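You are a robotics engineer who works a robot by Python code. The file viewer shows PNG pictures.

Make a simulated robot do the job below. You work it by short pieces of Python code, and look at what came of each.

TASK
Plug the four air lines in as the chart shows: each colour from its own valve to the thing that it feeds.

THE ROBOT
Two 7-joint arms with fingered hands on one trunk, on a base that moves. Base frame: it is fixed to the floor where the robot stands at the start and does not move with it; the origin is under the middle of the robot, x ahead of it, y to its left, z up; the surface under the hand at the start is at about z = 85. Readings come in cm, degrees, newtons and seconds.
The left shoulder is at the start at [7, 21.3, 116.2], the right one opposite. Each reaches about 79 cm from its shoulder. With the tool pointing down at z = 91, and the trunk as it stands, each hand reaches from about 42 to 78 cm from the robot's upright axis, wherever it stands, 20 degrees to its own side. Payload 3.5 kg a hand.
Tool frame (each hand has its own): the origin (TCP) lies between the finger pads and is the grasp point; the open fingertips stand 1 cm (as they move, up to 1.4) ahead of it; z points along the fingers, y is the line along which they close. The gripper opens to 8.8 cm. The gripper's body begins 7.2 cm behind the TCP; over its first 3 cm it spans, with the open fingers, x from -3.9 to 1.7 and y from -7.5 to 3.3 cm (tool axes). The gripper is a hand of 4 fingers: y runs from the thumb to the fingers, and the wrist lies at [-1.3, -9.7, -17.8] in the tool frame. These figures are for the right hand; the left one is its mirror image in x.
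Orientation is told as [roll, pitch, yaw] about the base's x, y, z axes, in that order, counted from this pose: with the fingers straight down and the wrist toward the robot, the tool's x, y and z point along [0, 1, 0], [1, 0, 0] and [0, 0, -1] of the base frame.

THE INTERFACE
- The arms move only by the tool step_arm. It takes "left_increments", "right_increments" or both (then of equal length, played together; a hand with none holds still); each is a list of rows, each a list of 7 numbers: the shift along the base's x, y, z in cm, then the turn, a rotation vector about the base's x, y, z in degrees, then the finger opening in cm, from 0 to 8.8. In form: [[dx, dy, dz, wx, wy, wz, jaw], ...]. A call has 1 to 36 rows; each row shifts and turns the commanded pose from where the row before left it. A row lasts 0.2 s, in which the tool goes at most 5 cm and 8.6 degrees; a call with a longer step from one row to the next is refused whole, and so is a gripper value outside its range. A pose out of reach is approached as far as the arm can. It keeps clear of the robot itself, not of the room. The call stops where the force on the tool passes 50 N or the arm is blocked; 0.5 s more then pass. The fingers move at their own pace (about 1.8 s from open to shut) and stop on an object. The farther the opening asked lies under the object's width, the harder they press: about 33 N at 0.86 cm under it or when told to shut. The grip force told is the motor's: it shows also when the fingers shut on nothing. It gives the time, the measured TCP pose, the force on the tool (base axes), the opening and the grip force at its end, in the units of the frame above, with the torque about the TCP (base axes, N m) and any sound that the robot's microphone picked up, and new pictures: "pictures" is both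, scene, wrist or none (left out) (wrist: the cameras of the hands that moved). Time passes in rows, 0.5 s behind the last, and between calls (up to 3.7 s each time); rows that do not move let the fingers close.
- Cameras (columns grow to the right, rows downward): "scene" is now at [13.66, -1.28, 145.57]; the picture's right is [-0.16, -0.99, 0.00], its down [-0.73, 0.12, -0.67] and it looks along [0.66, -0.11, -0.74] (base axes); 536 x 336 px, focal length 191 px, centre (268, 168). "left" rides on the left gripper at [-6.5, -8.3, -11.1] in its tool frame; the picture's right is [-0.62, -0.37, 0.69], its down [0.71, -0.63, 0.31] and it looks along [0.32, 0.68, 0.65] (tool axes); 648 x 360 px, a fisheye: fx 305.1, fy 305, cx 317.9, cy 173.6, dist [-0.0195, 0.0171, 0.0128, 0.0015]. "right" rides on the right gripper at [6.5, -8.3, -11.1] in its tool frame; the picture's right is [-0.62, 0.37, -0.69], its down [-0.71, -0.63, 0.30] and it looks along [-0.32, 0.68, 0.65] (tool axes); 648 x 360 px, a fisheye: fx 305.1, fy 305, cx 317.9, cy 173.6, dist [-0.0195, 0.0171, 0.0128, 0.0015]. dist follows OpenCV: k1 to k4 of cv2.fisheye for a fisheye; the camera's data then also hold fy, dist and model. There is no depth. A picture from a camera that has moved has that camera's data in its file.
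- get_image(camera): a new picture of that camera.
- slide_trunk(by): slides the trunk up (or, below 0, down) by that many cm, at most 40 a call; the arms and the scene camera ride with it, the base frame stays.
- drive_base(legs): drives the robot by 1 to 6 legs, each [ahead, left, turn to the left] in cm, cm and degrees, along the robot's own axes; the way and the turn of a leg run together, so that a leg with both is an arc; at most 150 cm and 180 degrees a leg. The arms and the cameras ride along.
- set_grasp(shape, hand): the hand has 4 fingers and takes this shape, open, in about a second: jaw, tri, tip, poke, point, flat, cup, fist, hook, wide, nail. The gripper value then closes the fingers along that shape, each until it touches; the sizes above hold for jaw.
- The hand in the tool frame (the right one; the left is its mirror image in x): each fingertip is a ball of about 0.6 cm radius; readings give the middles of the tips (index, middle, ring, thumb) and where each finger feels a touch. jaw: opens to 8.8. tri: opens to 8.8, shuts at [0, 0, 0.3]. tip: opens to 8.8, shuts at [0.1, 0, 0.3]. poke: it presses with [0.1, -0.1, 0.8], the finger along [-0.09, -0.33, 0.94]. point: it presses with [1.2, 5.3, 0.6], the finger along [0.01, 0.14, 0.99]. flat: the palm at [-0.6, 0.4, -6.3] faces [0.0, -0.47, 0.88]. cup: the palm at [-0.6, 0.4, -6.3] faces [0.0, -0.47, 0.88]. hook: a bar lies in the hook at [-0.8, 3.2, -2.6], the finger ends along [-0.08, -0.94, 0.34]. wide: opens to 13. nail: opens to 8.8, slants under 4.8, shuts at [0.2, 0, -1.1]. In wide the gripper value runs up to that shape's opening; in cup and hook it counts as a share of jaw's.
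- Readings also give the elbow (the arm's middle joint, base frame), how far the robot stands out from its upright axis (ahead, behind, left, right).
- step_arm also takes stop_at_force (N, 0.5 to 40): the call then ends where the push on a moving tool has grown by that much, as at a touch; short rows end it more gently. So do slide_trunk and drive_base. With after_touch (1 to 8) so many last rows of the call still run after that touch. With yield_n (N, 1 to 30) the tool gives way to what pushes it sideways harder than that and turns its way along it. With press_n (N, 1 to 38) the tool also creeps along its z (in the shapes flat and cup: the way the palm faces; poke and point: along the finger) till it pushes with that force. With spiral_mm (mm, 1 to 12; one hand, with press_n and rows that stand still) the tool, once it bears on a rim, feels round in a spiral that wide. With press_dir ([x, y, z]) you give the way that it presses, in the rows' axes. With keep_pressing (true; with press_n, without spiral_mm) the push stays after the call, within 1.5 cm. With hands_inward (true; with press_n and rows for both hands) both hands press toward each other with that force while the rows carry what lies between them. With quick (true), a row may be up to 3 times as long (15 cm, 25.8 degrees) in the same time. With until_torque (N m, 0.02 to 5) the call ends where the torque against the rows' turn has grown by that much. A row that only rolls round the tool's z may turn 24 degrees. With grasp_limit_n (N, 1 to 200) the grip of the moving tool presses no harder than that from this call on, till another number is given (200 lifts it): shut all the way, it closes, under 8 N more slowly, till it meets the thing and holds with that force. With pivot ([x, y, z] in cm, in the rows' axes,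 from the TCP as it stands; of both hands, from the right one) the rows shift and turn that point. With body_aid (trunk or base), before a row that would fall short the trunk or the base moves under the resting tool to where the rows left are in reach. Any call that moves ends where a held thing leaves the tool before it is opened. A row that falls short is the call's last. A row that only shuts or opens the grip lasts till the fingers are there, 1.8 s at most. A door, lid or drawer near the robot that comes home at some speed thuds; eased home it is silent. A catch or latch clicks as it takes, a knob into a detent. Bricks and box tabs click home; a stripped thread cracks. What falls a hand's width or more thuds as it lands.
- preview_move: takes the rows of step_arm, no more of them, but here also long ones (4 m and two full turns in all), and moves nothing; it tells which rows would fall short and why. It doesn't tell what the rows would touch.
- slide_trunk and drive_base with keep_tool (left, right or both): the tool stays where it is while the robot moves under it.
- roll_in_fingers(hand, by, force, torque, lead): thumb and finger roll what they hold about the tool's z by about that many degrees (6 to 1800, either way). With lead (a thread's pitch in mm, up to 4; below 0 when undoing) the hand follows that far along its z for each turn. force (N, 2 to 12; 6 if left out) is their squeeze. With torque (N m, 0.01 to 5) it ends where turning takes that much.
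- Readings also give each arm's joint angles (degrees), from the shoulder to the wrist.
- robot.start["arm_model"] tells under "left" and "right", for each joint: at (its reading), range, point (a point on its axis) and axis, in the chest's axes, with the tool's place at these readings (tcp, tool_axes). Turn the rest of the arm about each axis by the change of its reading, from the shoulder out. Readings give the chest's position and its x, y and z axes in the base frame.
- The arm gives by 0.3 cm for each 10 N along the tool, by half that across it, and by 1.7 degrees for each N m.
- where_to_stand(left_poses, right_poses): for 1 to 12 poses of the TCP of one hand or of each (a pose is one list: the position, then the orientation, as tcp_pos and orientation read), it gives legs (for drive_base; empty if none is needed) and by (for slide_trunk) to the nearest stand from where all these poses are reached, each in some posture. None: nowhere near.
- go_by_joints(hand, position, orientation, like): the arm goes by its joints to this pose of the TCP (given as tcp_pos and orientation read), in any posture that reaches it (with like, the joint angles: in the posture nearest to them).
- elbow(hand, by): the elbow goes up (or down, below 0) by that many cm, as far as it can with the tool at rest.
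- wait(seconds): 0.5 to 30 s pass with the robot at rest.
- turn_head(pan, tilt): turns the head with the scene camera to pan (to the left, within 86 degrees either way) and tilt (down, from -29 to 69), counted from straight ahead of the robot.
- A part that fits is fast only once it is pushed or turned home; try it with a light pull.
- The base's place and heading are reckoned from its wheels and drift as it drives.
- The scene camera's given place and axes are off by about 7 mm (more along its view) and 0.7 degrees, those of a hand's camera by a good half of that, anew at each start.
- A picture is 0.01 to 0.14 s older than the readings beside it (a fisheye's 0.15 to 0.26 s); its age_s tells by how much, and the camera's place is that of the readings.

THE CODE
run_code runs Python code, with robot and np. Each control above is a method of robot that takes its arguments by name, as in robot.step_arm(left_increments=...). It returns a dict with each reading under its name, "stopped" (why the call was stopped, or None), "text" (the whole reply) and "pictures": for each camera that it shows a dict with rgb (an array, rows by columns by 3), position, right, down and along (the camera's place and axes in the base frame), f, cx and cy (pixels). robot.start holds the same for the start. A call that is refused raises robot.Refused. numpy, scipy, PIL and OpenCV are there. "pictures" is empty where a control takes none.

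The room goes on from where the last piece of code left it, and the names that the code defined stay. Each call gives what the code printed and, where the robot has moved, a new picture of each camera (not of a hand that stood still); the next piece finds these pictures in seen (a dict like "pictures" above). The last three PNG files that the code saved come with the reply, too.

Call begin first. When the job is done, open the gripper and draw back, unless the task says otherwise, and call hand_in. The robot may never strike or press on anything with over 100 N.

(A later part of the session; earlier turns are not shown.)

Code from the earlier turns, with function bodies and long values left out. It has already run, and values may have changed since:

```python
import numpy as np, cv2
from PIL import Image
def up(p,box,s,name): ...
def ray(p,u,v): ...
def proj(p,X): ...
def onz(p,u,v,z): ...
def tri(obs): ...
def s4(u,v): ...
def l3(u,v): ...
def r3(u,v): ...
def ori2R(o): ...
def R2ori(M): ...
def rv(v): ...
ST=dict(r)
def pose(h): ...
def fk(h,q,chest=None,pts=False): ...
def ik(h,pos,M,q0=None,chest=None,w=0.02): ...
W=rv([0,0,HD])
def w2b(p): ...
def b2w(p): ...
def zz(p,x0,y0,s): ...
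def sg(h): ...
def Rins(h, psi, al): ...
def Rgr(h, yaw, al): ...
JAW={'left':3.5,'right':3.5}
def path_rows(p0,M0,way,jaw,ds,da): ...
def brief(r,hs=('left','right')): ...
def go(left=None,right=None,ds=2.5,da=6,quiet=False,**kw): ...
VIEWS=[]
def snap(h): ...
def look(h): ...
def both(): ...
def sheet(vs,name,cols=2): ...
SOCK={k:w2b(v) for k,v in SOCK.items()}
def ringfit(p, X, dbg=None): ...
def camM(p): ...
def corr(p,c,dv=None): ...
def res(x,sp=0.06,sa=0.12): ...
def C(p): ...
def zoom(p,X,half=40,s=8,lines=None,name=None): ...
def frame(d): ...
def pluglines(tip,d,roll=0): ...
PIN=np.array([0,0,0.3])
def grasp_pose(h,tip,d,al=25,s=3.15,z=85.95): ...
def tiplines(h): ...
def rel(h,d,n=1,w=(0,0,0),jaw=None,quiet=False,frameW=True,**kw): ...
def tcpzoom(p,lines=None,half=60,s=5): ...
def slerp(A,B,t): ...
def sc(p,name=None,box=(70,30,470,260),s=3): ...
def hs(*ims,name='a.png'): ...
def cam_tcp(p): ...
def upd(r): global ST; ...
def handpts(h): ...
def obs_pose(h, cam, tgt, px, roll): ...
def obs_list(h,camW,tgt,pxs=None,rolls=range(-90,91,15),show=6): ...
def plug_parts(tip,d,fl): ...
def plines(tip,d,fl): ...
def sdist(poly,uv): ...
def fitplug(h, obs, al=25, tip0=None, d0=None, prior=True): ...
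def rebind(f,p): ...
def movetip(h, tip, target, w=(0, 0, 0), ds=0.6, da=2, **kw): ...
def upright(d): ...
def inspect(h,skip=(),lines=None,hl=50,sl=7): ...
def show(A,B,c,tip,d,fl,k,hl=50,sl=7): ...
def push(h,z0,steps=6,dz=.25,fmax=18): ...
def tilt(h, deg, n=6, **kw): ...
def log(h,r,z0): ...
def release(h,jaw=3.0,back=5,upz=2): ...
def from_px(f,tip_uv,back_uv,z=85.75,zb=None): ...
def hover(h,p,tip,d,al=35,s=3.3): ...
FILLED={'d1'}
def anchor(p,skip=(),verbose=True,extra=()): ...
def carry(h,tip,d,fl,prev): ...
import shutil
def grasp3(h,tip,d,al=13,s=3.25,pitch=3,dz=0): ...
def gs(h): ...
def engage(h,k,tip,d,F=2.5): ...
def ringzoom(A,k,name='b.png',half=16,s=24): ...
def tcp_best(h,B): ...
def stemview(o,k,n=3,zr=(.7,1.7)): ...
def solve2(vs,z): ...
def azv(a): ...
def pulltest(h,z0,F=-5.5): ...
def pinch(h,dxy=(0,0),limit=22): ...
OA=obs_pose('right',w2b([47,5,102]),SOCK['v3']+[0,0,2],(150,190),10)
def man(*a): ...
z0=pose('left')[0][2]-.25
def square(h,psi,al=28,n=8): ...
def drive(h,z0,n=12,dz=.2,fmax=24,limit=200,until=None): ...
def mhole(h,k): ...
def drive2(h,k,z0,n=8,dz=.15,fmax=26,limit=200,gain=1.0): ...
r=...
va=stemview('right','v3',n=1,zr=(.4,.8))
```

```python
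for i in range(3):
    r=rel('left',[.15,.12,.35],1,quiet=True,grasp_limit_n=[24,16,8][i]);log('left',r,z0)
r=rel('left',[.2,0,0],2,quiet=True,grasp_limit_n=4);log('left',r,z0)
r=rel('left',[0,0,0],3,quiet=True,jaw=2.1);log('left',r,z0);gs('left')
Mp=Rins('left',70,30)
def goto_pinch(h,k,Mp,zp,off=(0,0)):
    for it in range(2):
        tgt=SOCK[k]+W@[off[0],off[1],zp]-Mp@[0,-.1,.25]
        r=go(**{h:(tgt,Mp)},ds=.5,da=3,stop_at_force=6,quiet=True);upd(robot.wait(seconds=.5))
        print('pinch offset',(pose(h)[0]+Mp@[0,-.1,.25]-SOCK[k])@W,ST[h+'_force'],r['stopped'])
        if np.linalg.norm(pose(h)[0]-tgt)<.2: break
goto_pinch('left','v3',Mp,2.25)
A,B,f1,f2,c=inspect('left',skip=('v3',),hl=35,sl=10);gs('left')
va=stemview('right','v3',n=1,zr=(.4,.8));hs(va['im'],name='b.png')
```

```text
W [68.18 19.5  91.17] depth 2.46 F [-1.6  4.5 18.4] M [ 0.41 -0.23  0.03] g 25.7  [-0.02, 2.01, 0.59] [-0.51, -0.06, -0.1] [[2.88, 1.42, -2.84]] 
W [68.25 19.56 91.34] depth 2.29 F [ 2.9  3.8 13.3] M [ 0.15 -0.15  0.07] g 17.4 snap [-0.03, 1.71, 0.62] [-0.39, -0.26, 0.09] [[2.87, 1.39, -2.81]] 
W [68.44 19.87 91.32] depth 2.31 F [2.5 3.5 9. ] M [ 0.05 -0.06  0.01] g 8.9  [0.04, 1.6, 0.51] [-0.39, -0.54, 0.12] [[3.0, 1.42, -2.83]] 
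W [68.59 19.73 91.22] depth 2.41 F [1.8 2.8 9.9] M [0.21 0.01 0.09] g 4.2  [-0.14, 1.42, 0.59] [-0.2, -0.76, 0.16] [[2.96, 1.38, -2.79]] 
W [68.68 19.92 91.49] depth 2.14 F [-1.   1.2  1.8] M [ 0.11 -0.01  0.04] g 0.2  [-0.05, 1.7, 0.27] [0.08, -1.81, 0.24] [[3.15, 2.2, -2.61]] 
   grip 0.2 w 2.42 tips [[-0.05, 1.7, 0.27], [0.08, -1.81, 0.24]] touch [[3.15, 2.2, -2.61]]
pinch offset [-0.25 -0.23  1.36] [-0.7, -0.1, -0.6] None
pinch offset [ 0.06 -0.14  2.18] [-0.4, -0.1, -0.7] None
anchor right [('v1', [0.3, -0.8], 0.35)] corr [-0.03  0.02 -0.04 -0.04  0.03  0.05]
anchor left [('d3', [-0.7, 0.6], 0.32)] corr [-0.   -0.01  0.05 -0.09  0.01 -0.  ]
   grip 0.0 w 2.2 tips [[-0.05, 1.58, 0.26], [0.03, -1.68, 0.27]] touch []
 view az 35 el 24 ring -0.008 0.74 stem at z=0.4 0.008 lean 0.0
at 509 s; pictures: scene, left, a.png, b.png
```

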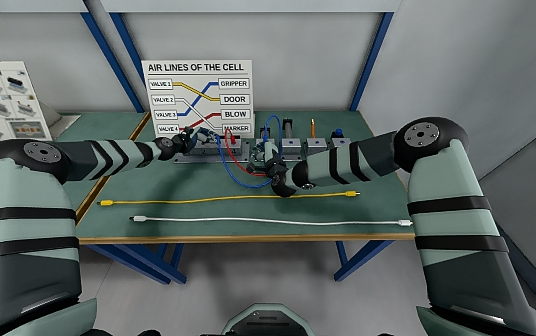

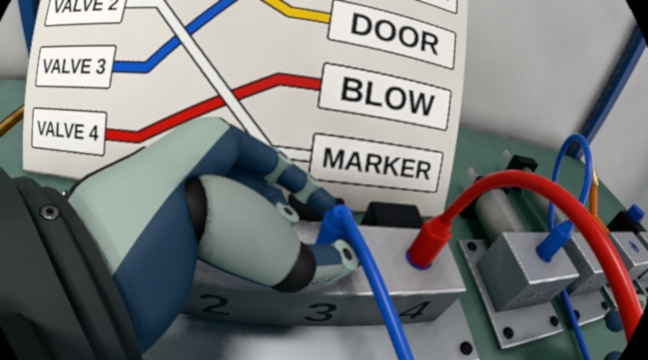

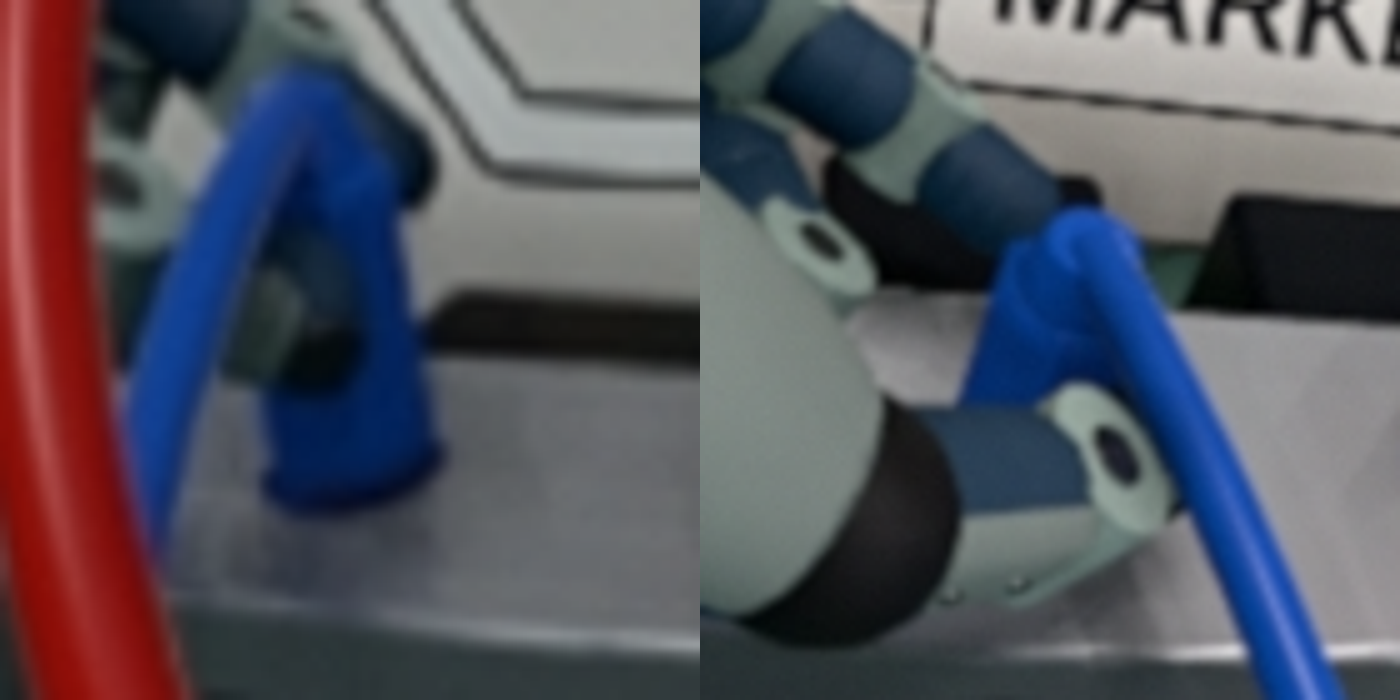

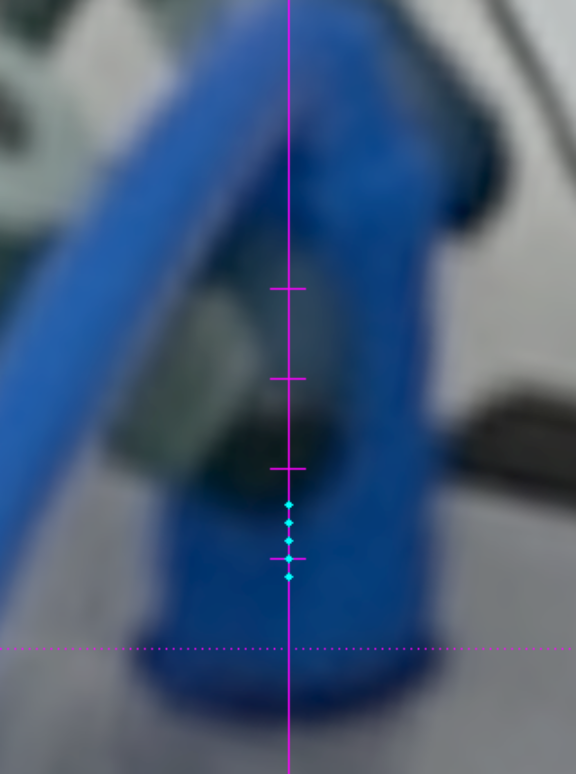

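```python
r=rel('left',[0,.08,-.2],1,quiet=True)
r=rel('left',[0,0,0],3,quiet=True,jaw=0.0,grasp_limit_n=24);gs('left')
z0=pose('left')[0][2]+1.6
r=drive('left',z0,n=3,dz=.25,limit=28,fmax=9)
r=pulltest('left',z0)
va=stemview('right','v3',n=1,zr=(.4,.8));hs(va['im'],name='b.png');gs('left')
```

```text
grip 23.3 w 0.69 tips [[-0.14, 0.93, 0.31], [0.08, -1.2, 0.28]] touch [[-0.07, 0.64, 0.33], [0.12, -0.71, 0.31]]
W [69.02 20.02 92.03] depth 1.62 F [-2.1 -0.6  1.3] M [-0.01  0.05 -0.04] g 28.2  [-0.14, 0.93, 0.31] [0.04, -1.06, 0.22] [] 
W [69.08 20.04 92.06] depth 1.59 F [-1.7  0.2  4.2] M [-0.03  0.05 -0.04] g 27.8  [-0.14, 0.93, 0.31] [-0.04, -1.17, 0.15] [] 
W [69.06 20.04 92.02] depth 1.63 F [-1.1  0.4  6.3] M [-0.02  0.05 -0.04] g 28.2  [-0.14, 0.93, 0.31] [-0.04, -1.17, 0.15] [] 
W [69.05 20.04 92.05] depth 1.6 F [0.6 0.1 2.5] M [-0.05 -0.02  0.  ] g 28.1  [-0.16, 1.02, 0.31] [-0.04, -1.17, 0.15] [] 
W [69.04 20.04 92.07] depth 1.58 F [ 1.6 -0.3  1.4] M [-0.04 -0.06  0.01] g 27.7  [-0.16, 1.02, 0.31] [-0.04, -1.17, 0.15] [] 
W [68.88 20.   92.06] depth 1.59 F [1.4 0.2 1. ] M [ 0.   -0.02  0.02] g 28.2  [-0.16, 1.02, 0.31] [0.04, -1.1, 0.14] [] 
W [69.15 19.87 92.21] depth 1.44 F [-1.2 -1.  -4.5] M [-0.01 -0.02 -0.01] g 28.4  [-0.16, 1.02, 0.31] [0.04, -1.1, 0.14] [] 
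W [69.17 19.86 92.26] depth 1.39 F [-1.1 -0.5 -7.6] M [-0.01  0.07  0.01] g 28.3  [-0.16, 1.02, 0.31] [0.25, -1.11, 0.24] [] 
 view az 35 el 24 ring -0.057 0.85 stem at z=0.4 0.057 lean 0.0
   grip 28.3 w 0.58 tips [[-0.16, 1.02, 0.31], [0.25, -1.11, 0.24]] touch [[0.01, 0.68, 0.33], [0.13, -0.82, 0.27]]
at 515 s; pictures: scene, left, b.png
```

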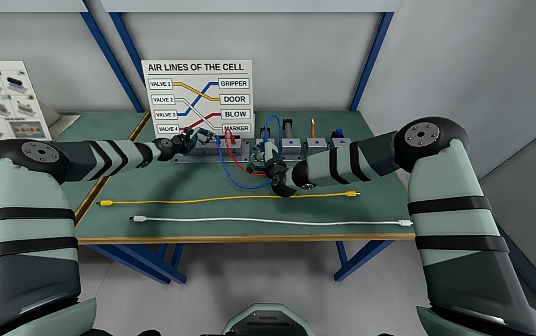

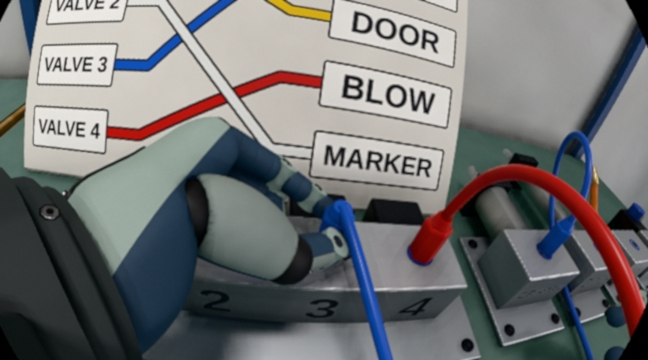

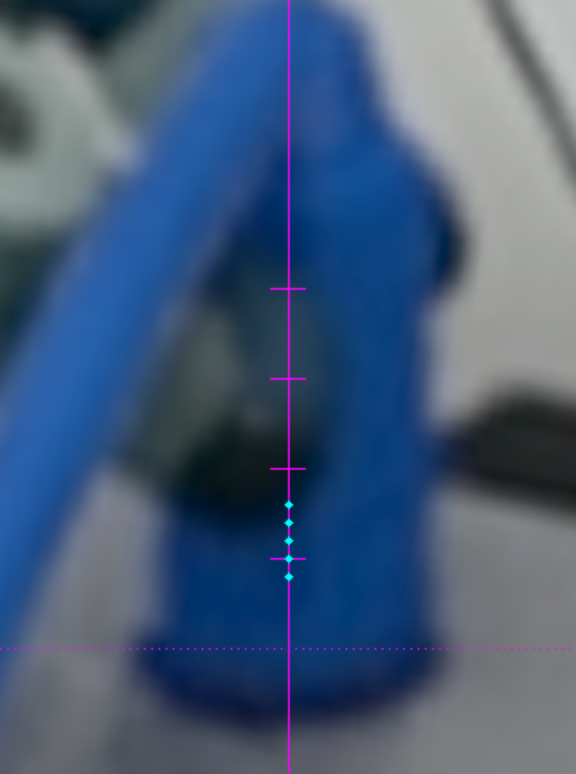

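```python
FILLED.add('v3')
r=rel('left',[0,0,ST['left_force'][2]*.05],2,quiet=True)
r=rel('left',[0,0,0],2,jaw=2.6,quiet=True);gs('left')
t,M=pose('left')
r=rel('left',-M[:,2]*8+[0,0,1.5],10,frameW=False,stop_at_force=4)
r=go(left=(w2b([56,34,103]),Rins('left',60,45)),stop_at_force=5)
JAW['right']=3.0
r=go(right=[(w2b([57,-3,98]),OA[1]),(w2b([54,-18,102]),Rins('right',60,50)),(w2b([49,-30,99]),Rgr('right',0,8))],stop_at_force=5)
p=anchor(look('right'))
im,f1=zoom(p,w2b([49.2,-27.8,85.7]),50,8,None,'a.png');sc(snap('scene'),'b.png')
```

```text
grip 0.0 w 2.66 tips [[0.0, 1.83, 0.26], [0.02, -1.96, 0.39]] touch []
  left W [66.63 26.55 97.6 ] ori [-60.1, 0.0, 10.6] F [0.6, -0.2, -0.3] M [0.02, 0.0, 0.01] w 2.89 g 0.1
  left W [ 55.91  34.08 103.17] ori [-44.9, 0.1, 20.3] F [-0.3, -1.2, -0.2] M [-0.05, 0.03, 0.03] w 2.89 g 0.0
  right W [ 48.97 -29.9   99.1 ] ori [-8.1, 0.1, -9.3] F [-0.2, -0.4, 1.0] M [-0.03, 0.01, -0.02] w 2.94 g 0.1
anchor right [('d3', [-1.7, -0.8], 0.57), ('d4', [-1.7, -0.8], 0.56)] corr [ 0.02 -0.13  0.06 -0.05 -0.07 -0.1 ]
at 544 s; pictures: scene, right, left, a.png, b.png
```

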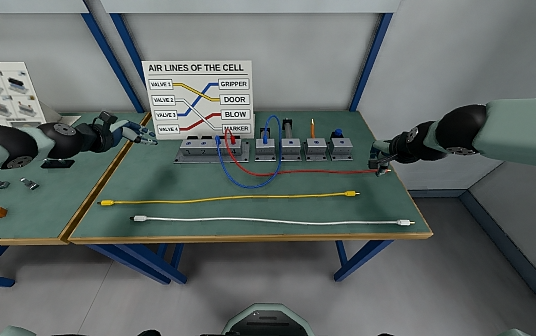

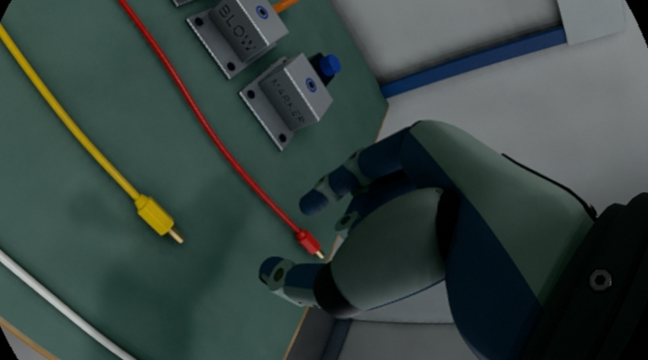

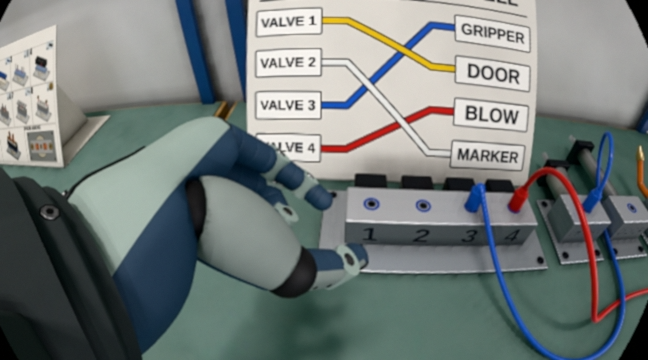

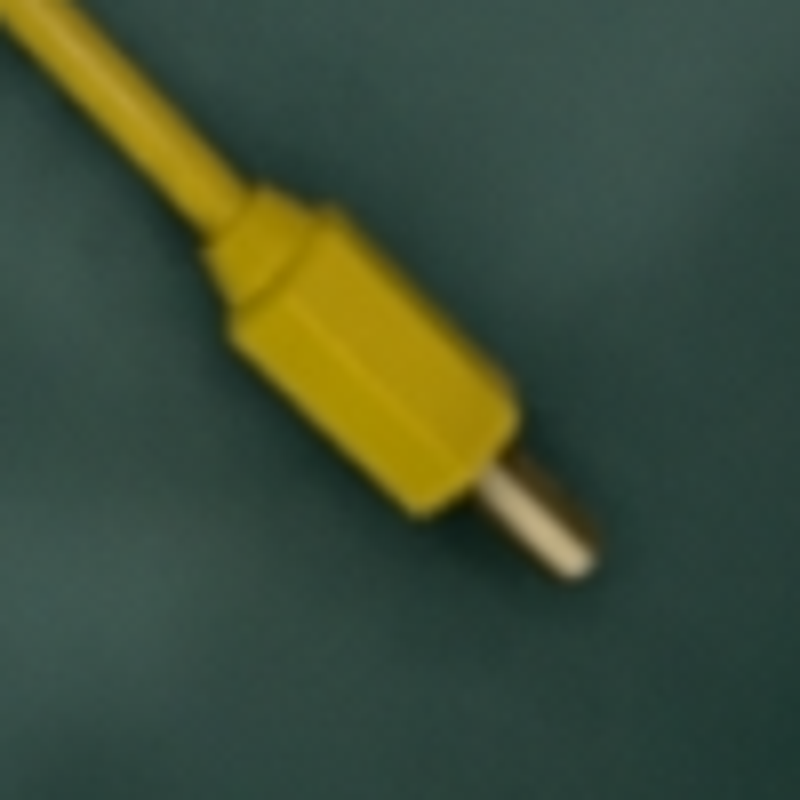

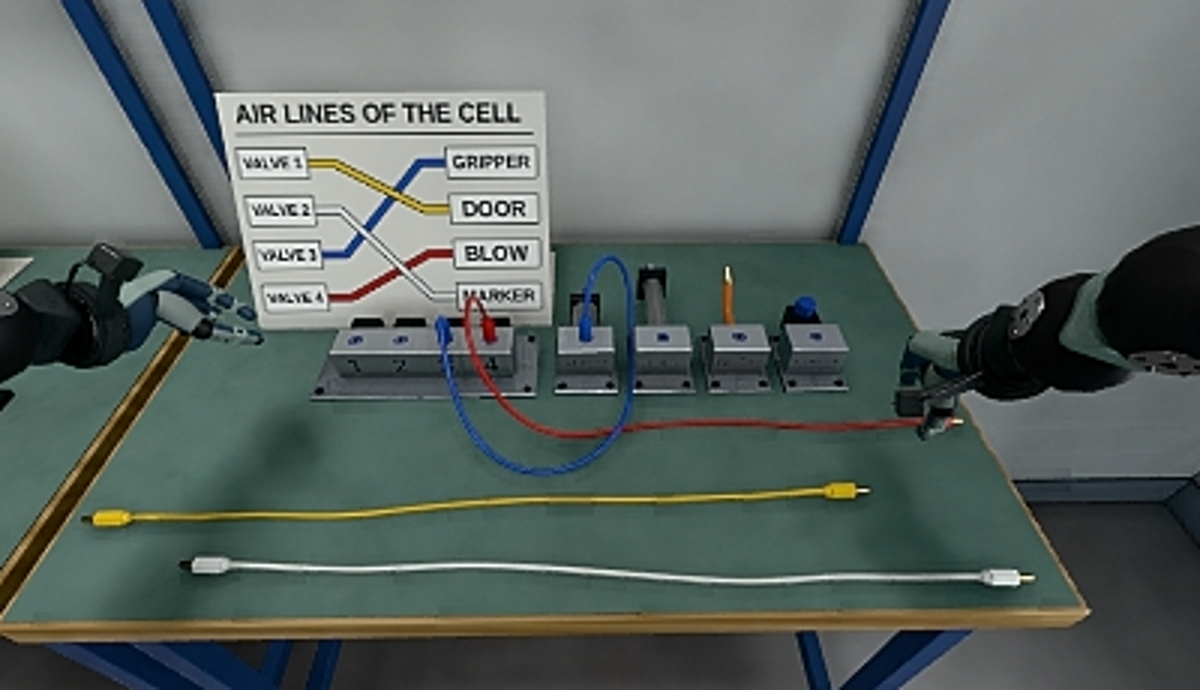

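```python
tipP,dP=from_px(f1,(578,560),(235,222))
def prev_(h,way):
    rows=path_rows(*pose(h),way,JAW[h],3,7)
    return robot.preview_move(**{h+'_increments':[[float(x) for x in r_] for r_ in rows]})['text'].split('\n')[0][:400]
gp,gM,yaw=grasp_pose('right',tipP,dP,al=33,s=3.3,z=85.72)
txt=prev_('right',[(gp+[0,0,8],gM),(gp,gM)]);print(txt)
if 'every row' in txt:
    gp,gM=hover('right',p,tipP,dP,al=33,s=3.3)
    e=(gp-.5*(pose('right')[0]+cam_tcp(VIEWS[-1])[0]))@W;print(e)
```

```text
tip [ 49.37 -30.15  85.75] dir [ 0.05 -1.    0.  ] len 4.92
every row is in reach
grasp [ 49.2  -26.69  85.97] 2.9
  right W [ 49.14 -26.75  88.38] ori [-33.0, -0.4, -6.8] F [0.1, 0.1, -0.3] M [-0.04, 0.01, 0.01] w 2.94 g 0.1
[137.0, 3.7, 19.1, 123.3, 47.5, 21.9, -4.5]
[-0.02  0.09 -2.42]
at 550 s; pictures: scene, right, a.png
```

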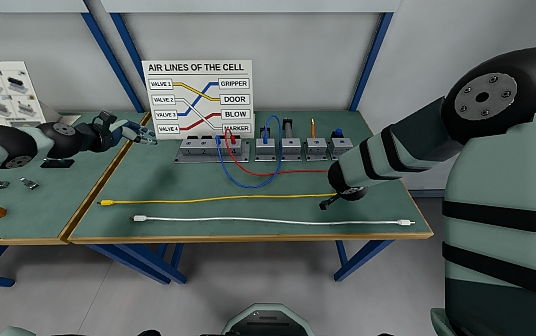

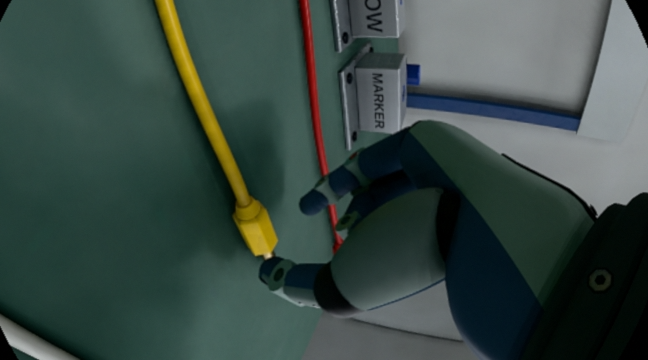

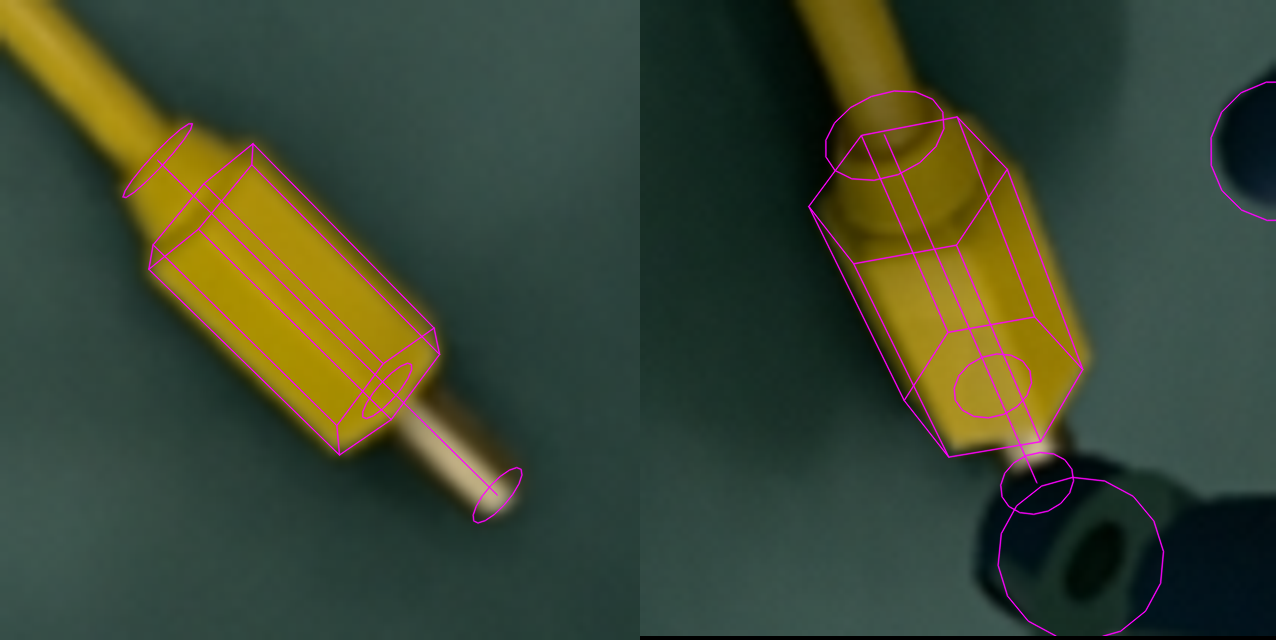

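```python
r=pinch('right',(e[0]+.06,e[1]),limit=24)
```

```text
right W [ 49.34 -26.61  86.  ] ori [-33.0, -0.3, -6.8] F [0.1, 0.5, 1.2] M [0.01, 0.02, -0.05] w 3.03 g 0.1
  STOPPED stopped in row 7 (right hand): the force on the tool changed by as much as was asked; the commanded pose now lies on the row's line, as far along as the tool got
   right_touch [None, None, None, [0.31, -2.54, 1.02]]
  right W [ 49.31 -26.63  85.95] ori [-33.0, -0.3, -6.9] F [-0.7, 1.4, 3.7] M [-0.01, 0.14, -0.03] w 2.78 g 0.1
   right_touch [None, None, None, [0.21, -2.45, 0.98]]
   grip 23.6 w 0.52 tips [[0.29, -0.25, -0.04], [-0.45, -0.1, -0.14]] touch [[0.2, 0.61, -1.45], [-0.69, 0.91, -2.41], [-0.51, -0.49, -1.76]]
   grip 16.6 w 0.29 tips [[0.31, -0.28, -0.01], [-0.45, -0.1, -0.14]] touch [[0.19, 0.58, -1.4], [-0.6, 1.04, -2.47], [-0.15, -0.17, -0.58]]
   grip 17.6 w 0.29 tips [[0.31, -0.28, -0.01], [-0.45, -0.1, -0.14]] touch [[0.16, 0.59, -1.37], [-0.65, 0.98, -2.4], [-0.08, -0.11, -0.48]]
at 559 s; pictures: scene, right, a.png
```

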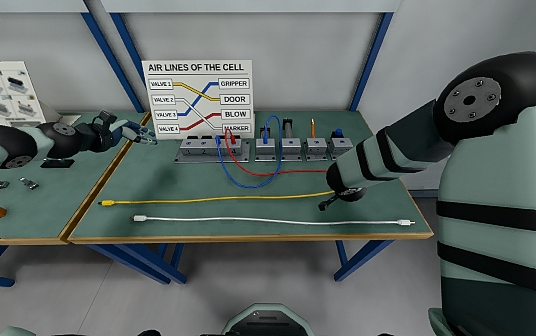

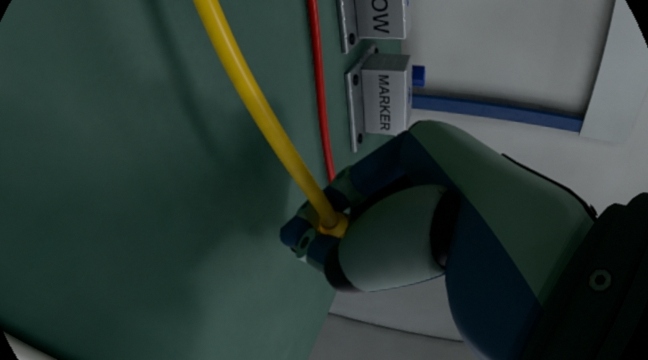

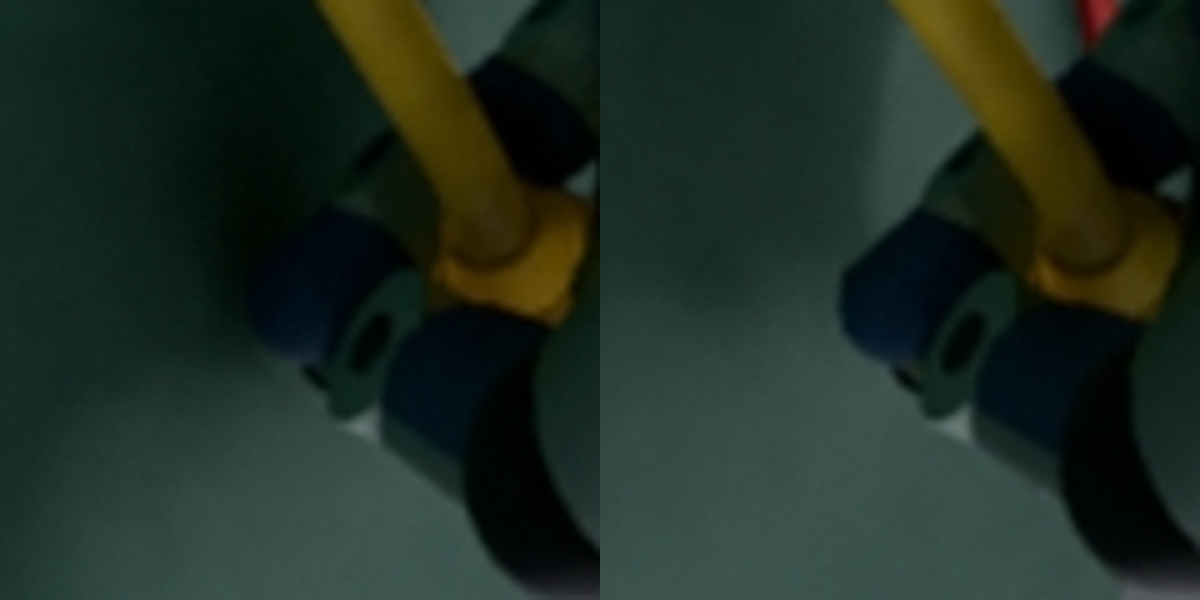

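```python
r=rel('right',[0,0,-2],6,stop_at_force=3,quiet=True,grasp_limit_n=8);print(b2w(r['right_tcp_pos']))
r=rel('right',[0,0,0],3,jaw=3.0,quiet=True);gs('right')
r=rel('right',[0,0,3],4,quiet=True)
r=go(right=(w2b([49,-30,97]),Rgr('right',0,8)),stop_at_force=5)
p=anchor(look('right'))
im,f1=zoom(p,w2b([49.2,-27.8,85.7]),50,8,None,'a.png')
```

```text
[ 49.33 -26.59  85.98]
   grip 0.1 w 3.01 tips [[0.07, 2.15, 0.24], [-0.1, -2.11, 0.36]] touch [[0.3, -2.46, 0.96]]
  right W [ 48.94 -29.86  97.03] ori [-8.0, -0.1, -9.1] F [-0.2, 0.2, -0.1] M [0.0, 0.01, 0.0] w 3.12 g 0.0
anchor right [('d4', [-1.4, 0.5], 0.54)] corr [ 0.04 -0.03  0.1  -0.02 -0.1  -0.02]
at 569 s; pictures: scene, right, a.png
```

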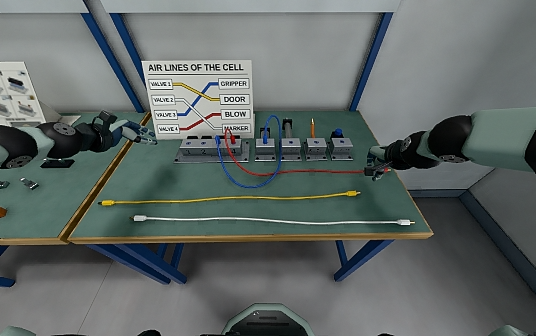

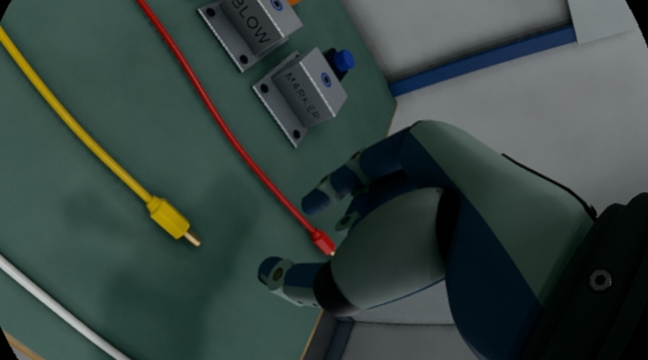

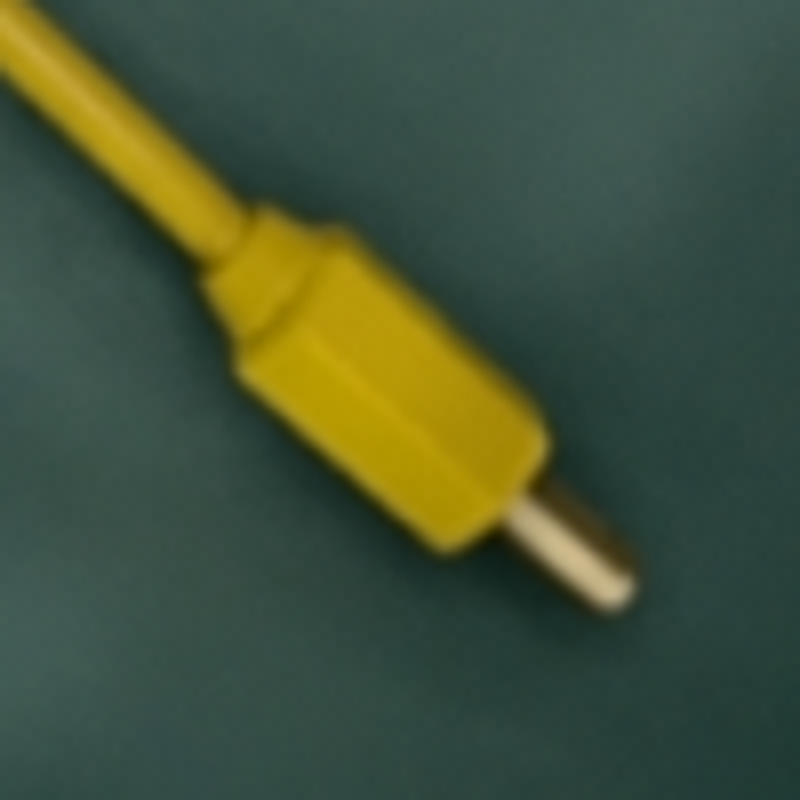

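```python
def pinch(h,dxy=(0,0),limit=23,upz=.05):
    r=rel(h,[dxy[0],dxy[1],-1.9],4,stop_at_force=4,quiet=True)
    if r['stopped']: brief(r,[h]);return r
    r=rel(h,[0,0,-1.1],11,stop_at_force=2.5)
    if r[h+'_tcp_pos'][2]>86.35: print('stopped high'); return r
    r=rel(h,[0,0,upz],2,quiet=True)
    r=rel(h,[0,0,0],4,jaw=0.0,grasp_limit_n=9,quiet=True);gs(h)
    p1=look(h);tc=ST.get(h+'_touch')
    if not(tc and tc[0] and tc[3] and all(-.1<t[2]<.7 for t in(tc[0],tc[3]))): print('bad contacts');hs(tcpzoom(p1)[0]);return r
    r=rel(h,[0,0,0],3,grasp_limit_n=16,quiet=True);gs(h)
    r=rel(h,[0,0,1.5],5,quiet=True);gs(h)
    r=rel(h,[0,0,0],3,grasp_limit_n=limit,quiet=True);gs(h)
    p2=look(h);gs(h)
    hs(tcpzoom(p1)[0],tcpzoom(p2)[0]); return r
tipP,dP=from_px(f1,(622,592),(235,245))
gp,gM=hover('right',p,tipP,dP,al=33,s=3.3);shutil.copy('a.png','b.png')
e=(gp-.5*(pose('right')[0]+cam_tcp(VIEWS[-1])[0]))@W;print(e)
r=pinch('right',(e[0]+.03,e[1]))
```

```text
tip [ 49.46 -30.54  85.75] dir [ 0.1  -0.99  0.  ] len 5.04
grasp [ 49.11 -27.1   85.97] 5.8
  right W [ 49.22 -27.18  88.44] ori [-33.2, 0.0, -4.1] F [0.6, -0.4, -0.2] M [0.04, 0.02, 0.0] w 3.12 g 0.0
[138.0, 4.8, 17.3, 124.1, 44.3, 23.7, -8.7]
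[-0.15  0.13 -2.48]
  right W [ 49.15 -27.01  86.05] ori [-33.2, 0.1, -4.2] F [-0.7, 0.2, 0.4] M [0.01, 0.02, -0.02] w 3.12 g 0.0
  STOPPED stopped in row 8 (right hand): the force on the tool changed by as much as was asked; the commanded pose now lies on the row's line, as far along as the tool got
   right_touch [None, None, None, [0.29, -2.52, 1.02]]
   grip 3.9 w 1.12 tips [[0.05, 1.18, 0.25], [0.04, -1.37, 0.27]] touch [[-0.09, 0.83, 0.17], [0.16, -0.94, 0.37]]
   grip 7.4 w 1.04 tips [[0.03, 1.13, 0.41], [-0.03, -1.22, 0.24]] touch [[0.09, 0.93, 0.3], [0.04, -0.75, 0.42]]
   grip 7.5 w 1.11 tips [[0.1, 1.22, 0.28], [0.08, -1.17, 0.18]] touch [[0.05, 0.81, 0.26], [0.28, -0.91, 0.36]]
   grip 10.3 w 1.12 tips [[0.01, 1.09, 0.36], [0.08, -1.17, 0.18]] touch [[0.0, 0.82, 0.17], [0.24, -0.86, 0.33]]
   grip 10.1 w 1.12 tips [[0.01, 1.09, 0.36], [0.08, -1.17, 0.18]] touch [[-0.09, 0.8, 0.27], [0.17, -0.83, 0.3]]
at 583 s; pictures: scene, right, b.png, a.png
```

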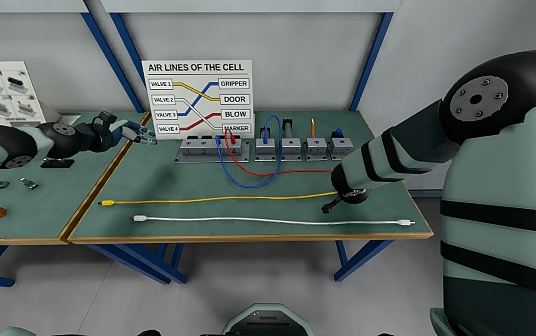

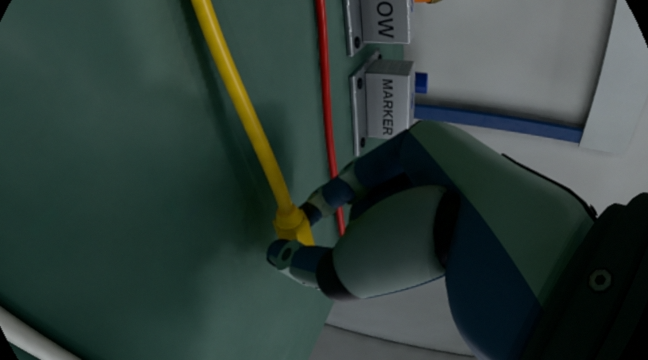

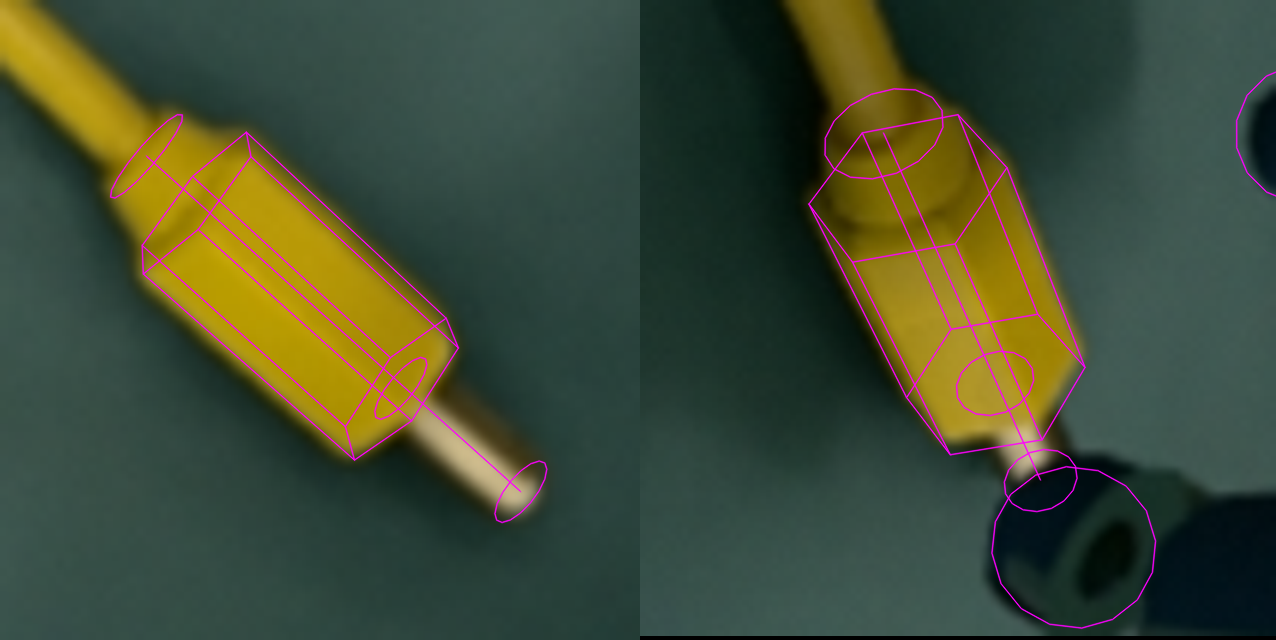

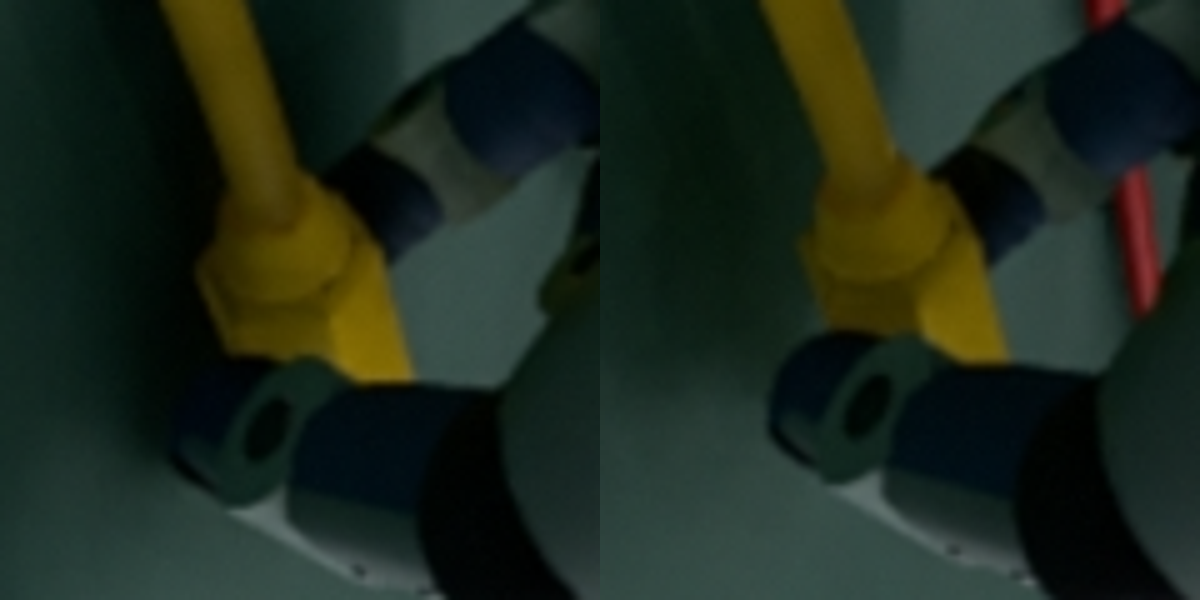

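```python
r=rel('right',[0,0,0],4,grasp_limit_n=200,quiet=True);gs('right')
r=rel('right',[0,0,0],3,grasp_limit_n=23,quiet=True);gs('right')
ims=[tcpzoom(snap('right'),half=55,s=3)[0]]
MiR=Rins('right',65,30)
for t,pp in [(.25,[50,-25.5,89.5]),(.5,[52,-23,91]),(.75,[55,-20,93])]:
    r=go(right=(w2b(pp),slerp(gM,MiR,t)),ds=1,da=3.5,stop_at_force=6,quiet=True);gs('right')
    ims.append(tcpzoom(snap('right'),half=55,s=3)[0])
    if r['stopped']: print(r['stopped']);break
hs(*ims,name='b.png')
s1=snap('scene');sc(s1,'a.png')
```

```text
grip 14.8 w 0.8 tips [[-0.04, 1.02, 0.25], [0.06, -1.23, 0.26]] touch [[0.07, 0.75, 0.26], [0.09, -0.79, 0.34]]
   grip 10.3 w 0.95 tips [[-0.04, 1.02, 0.25], [0.29, -1.23, 0.23]] touch [[0.16, 0.73, 0.3], [0.23, -0.85, 0.32]]
   grip 10.3 w 0.84 tips [[-0.05, 1.13, 0.29], [0.09, -1.23, 0.32]] touch [[-0.04, 0.78, 0.32], [0.09, -0.8, 0.33]]
   grip 10.9 w 0.97 tips [[-0.05, 1.13, 0.29], [0.01, -1.2, 0.22]] touch [[-0.01, 0.76, 0.3], [-0.01, -0.78, 0.3]]
   grip 10.4 w 0.97 tips [[-0.05, 1.13, 0.29], [0.11, -1.22, 0.14]] touch [[-0.05, 0.77, 0.28], [0.04, -0.82, 0.28]]
at 592 s; pictures: scene, right, b.png, a.png
```

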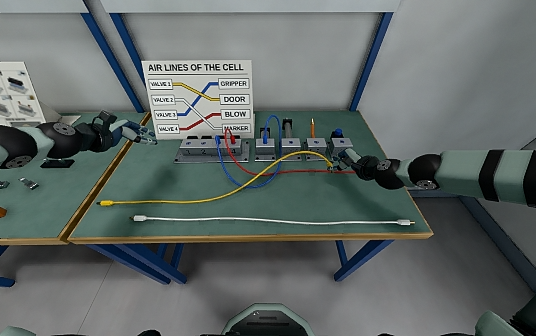

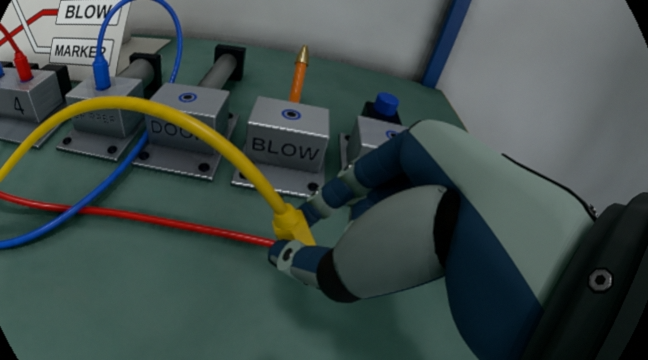

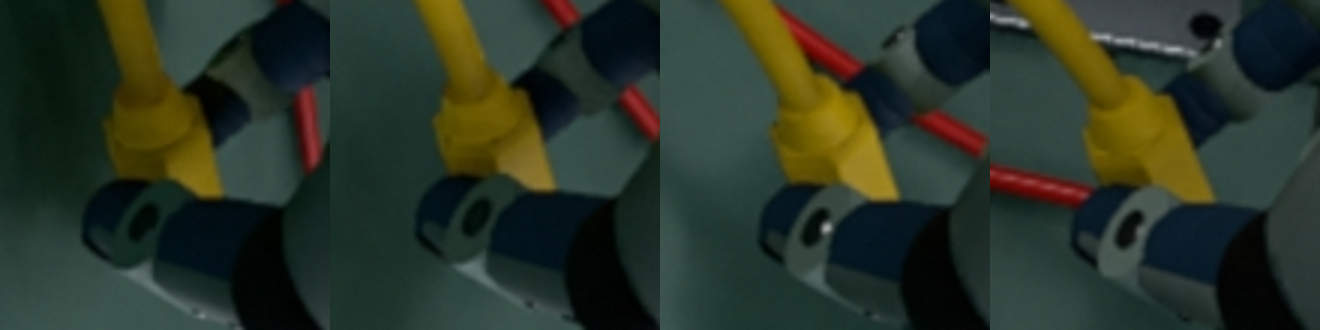

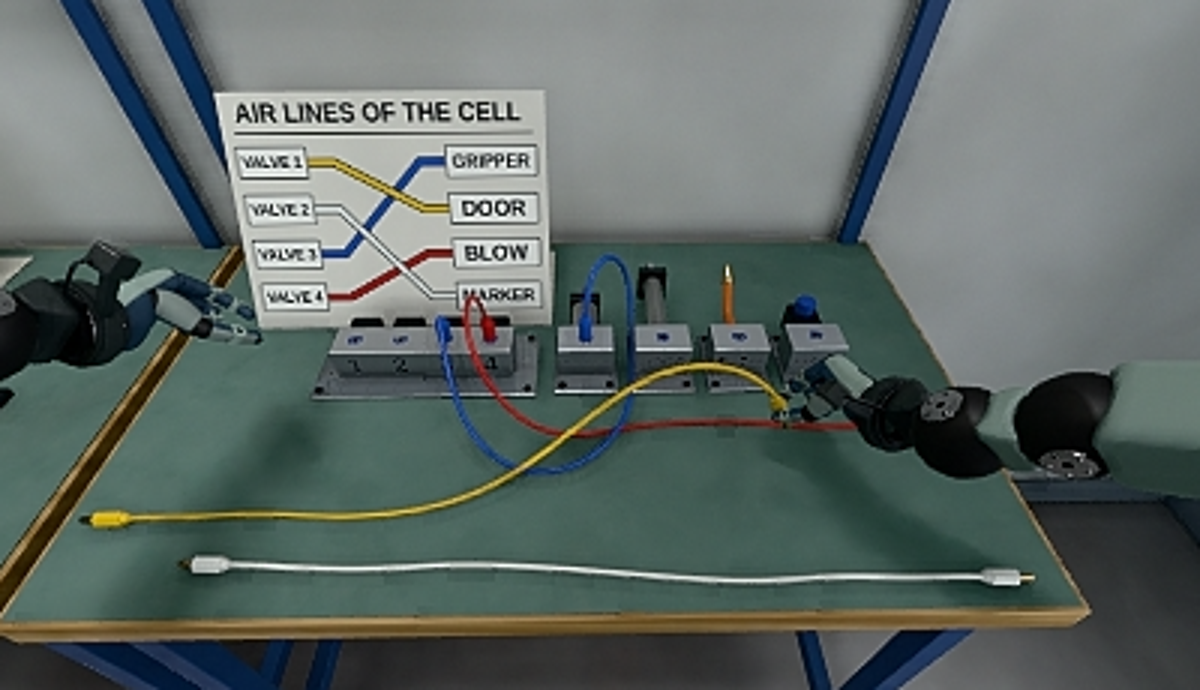

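```python
MiR=Rins('right',65,24)
r=go(right=[(w2b([60,-15,95.5]),MiR),(SOCK['d2']+[0,0,5.2]-MiR@PIN,MiR)],ds=1,da=3.5,stop_at_force=6,quiet=True);gs('right');print(r['stopped'])
s1=snap('scene');sc(s1,'a.png');pl=snap('left');Image.fromarray(pl['rgb']).crop((324,60,648,360)).resize((972,900),Image.BICUBIC).save('b.png')
```

```text
grip 10.6 w 0.94 tips [[0.09, 0.94, 0.3], [-0.03, -1.2, 0.3]] touch [[0.06, 0.7, 0.35], [0.09, -0.84, 0.26]]
None
at 601 s; pictures: scene, right, a.png, b.png
```

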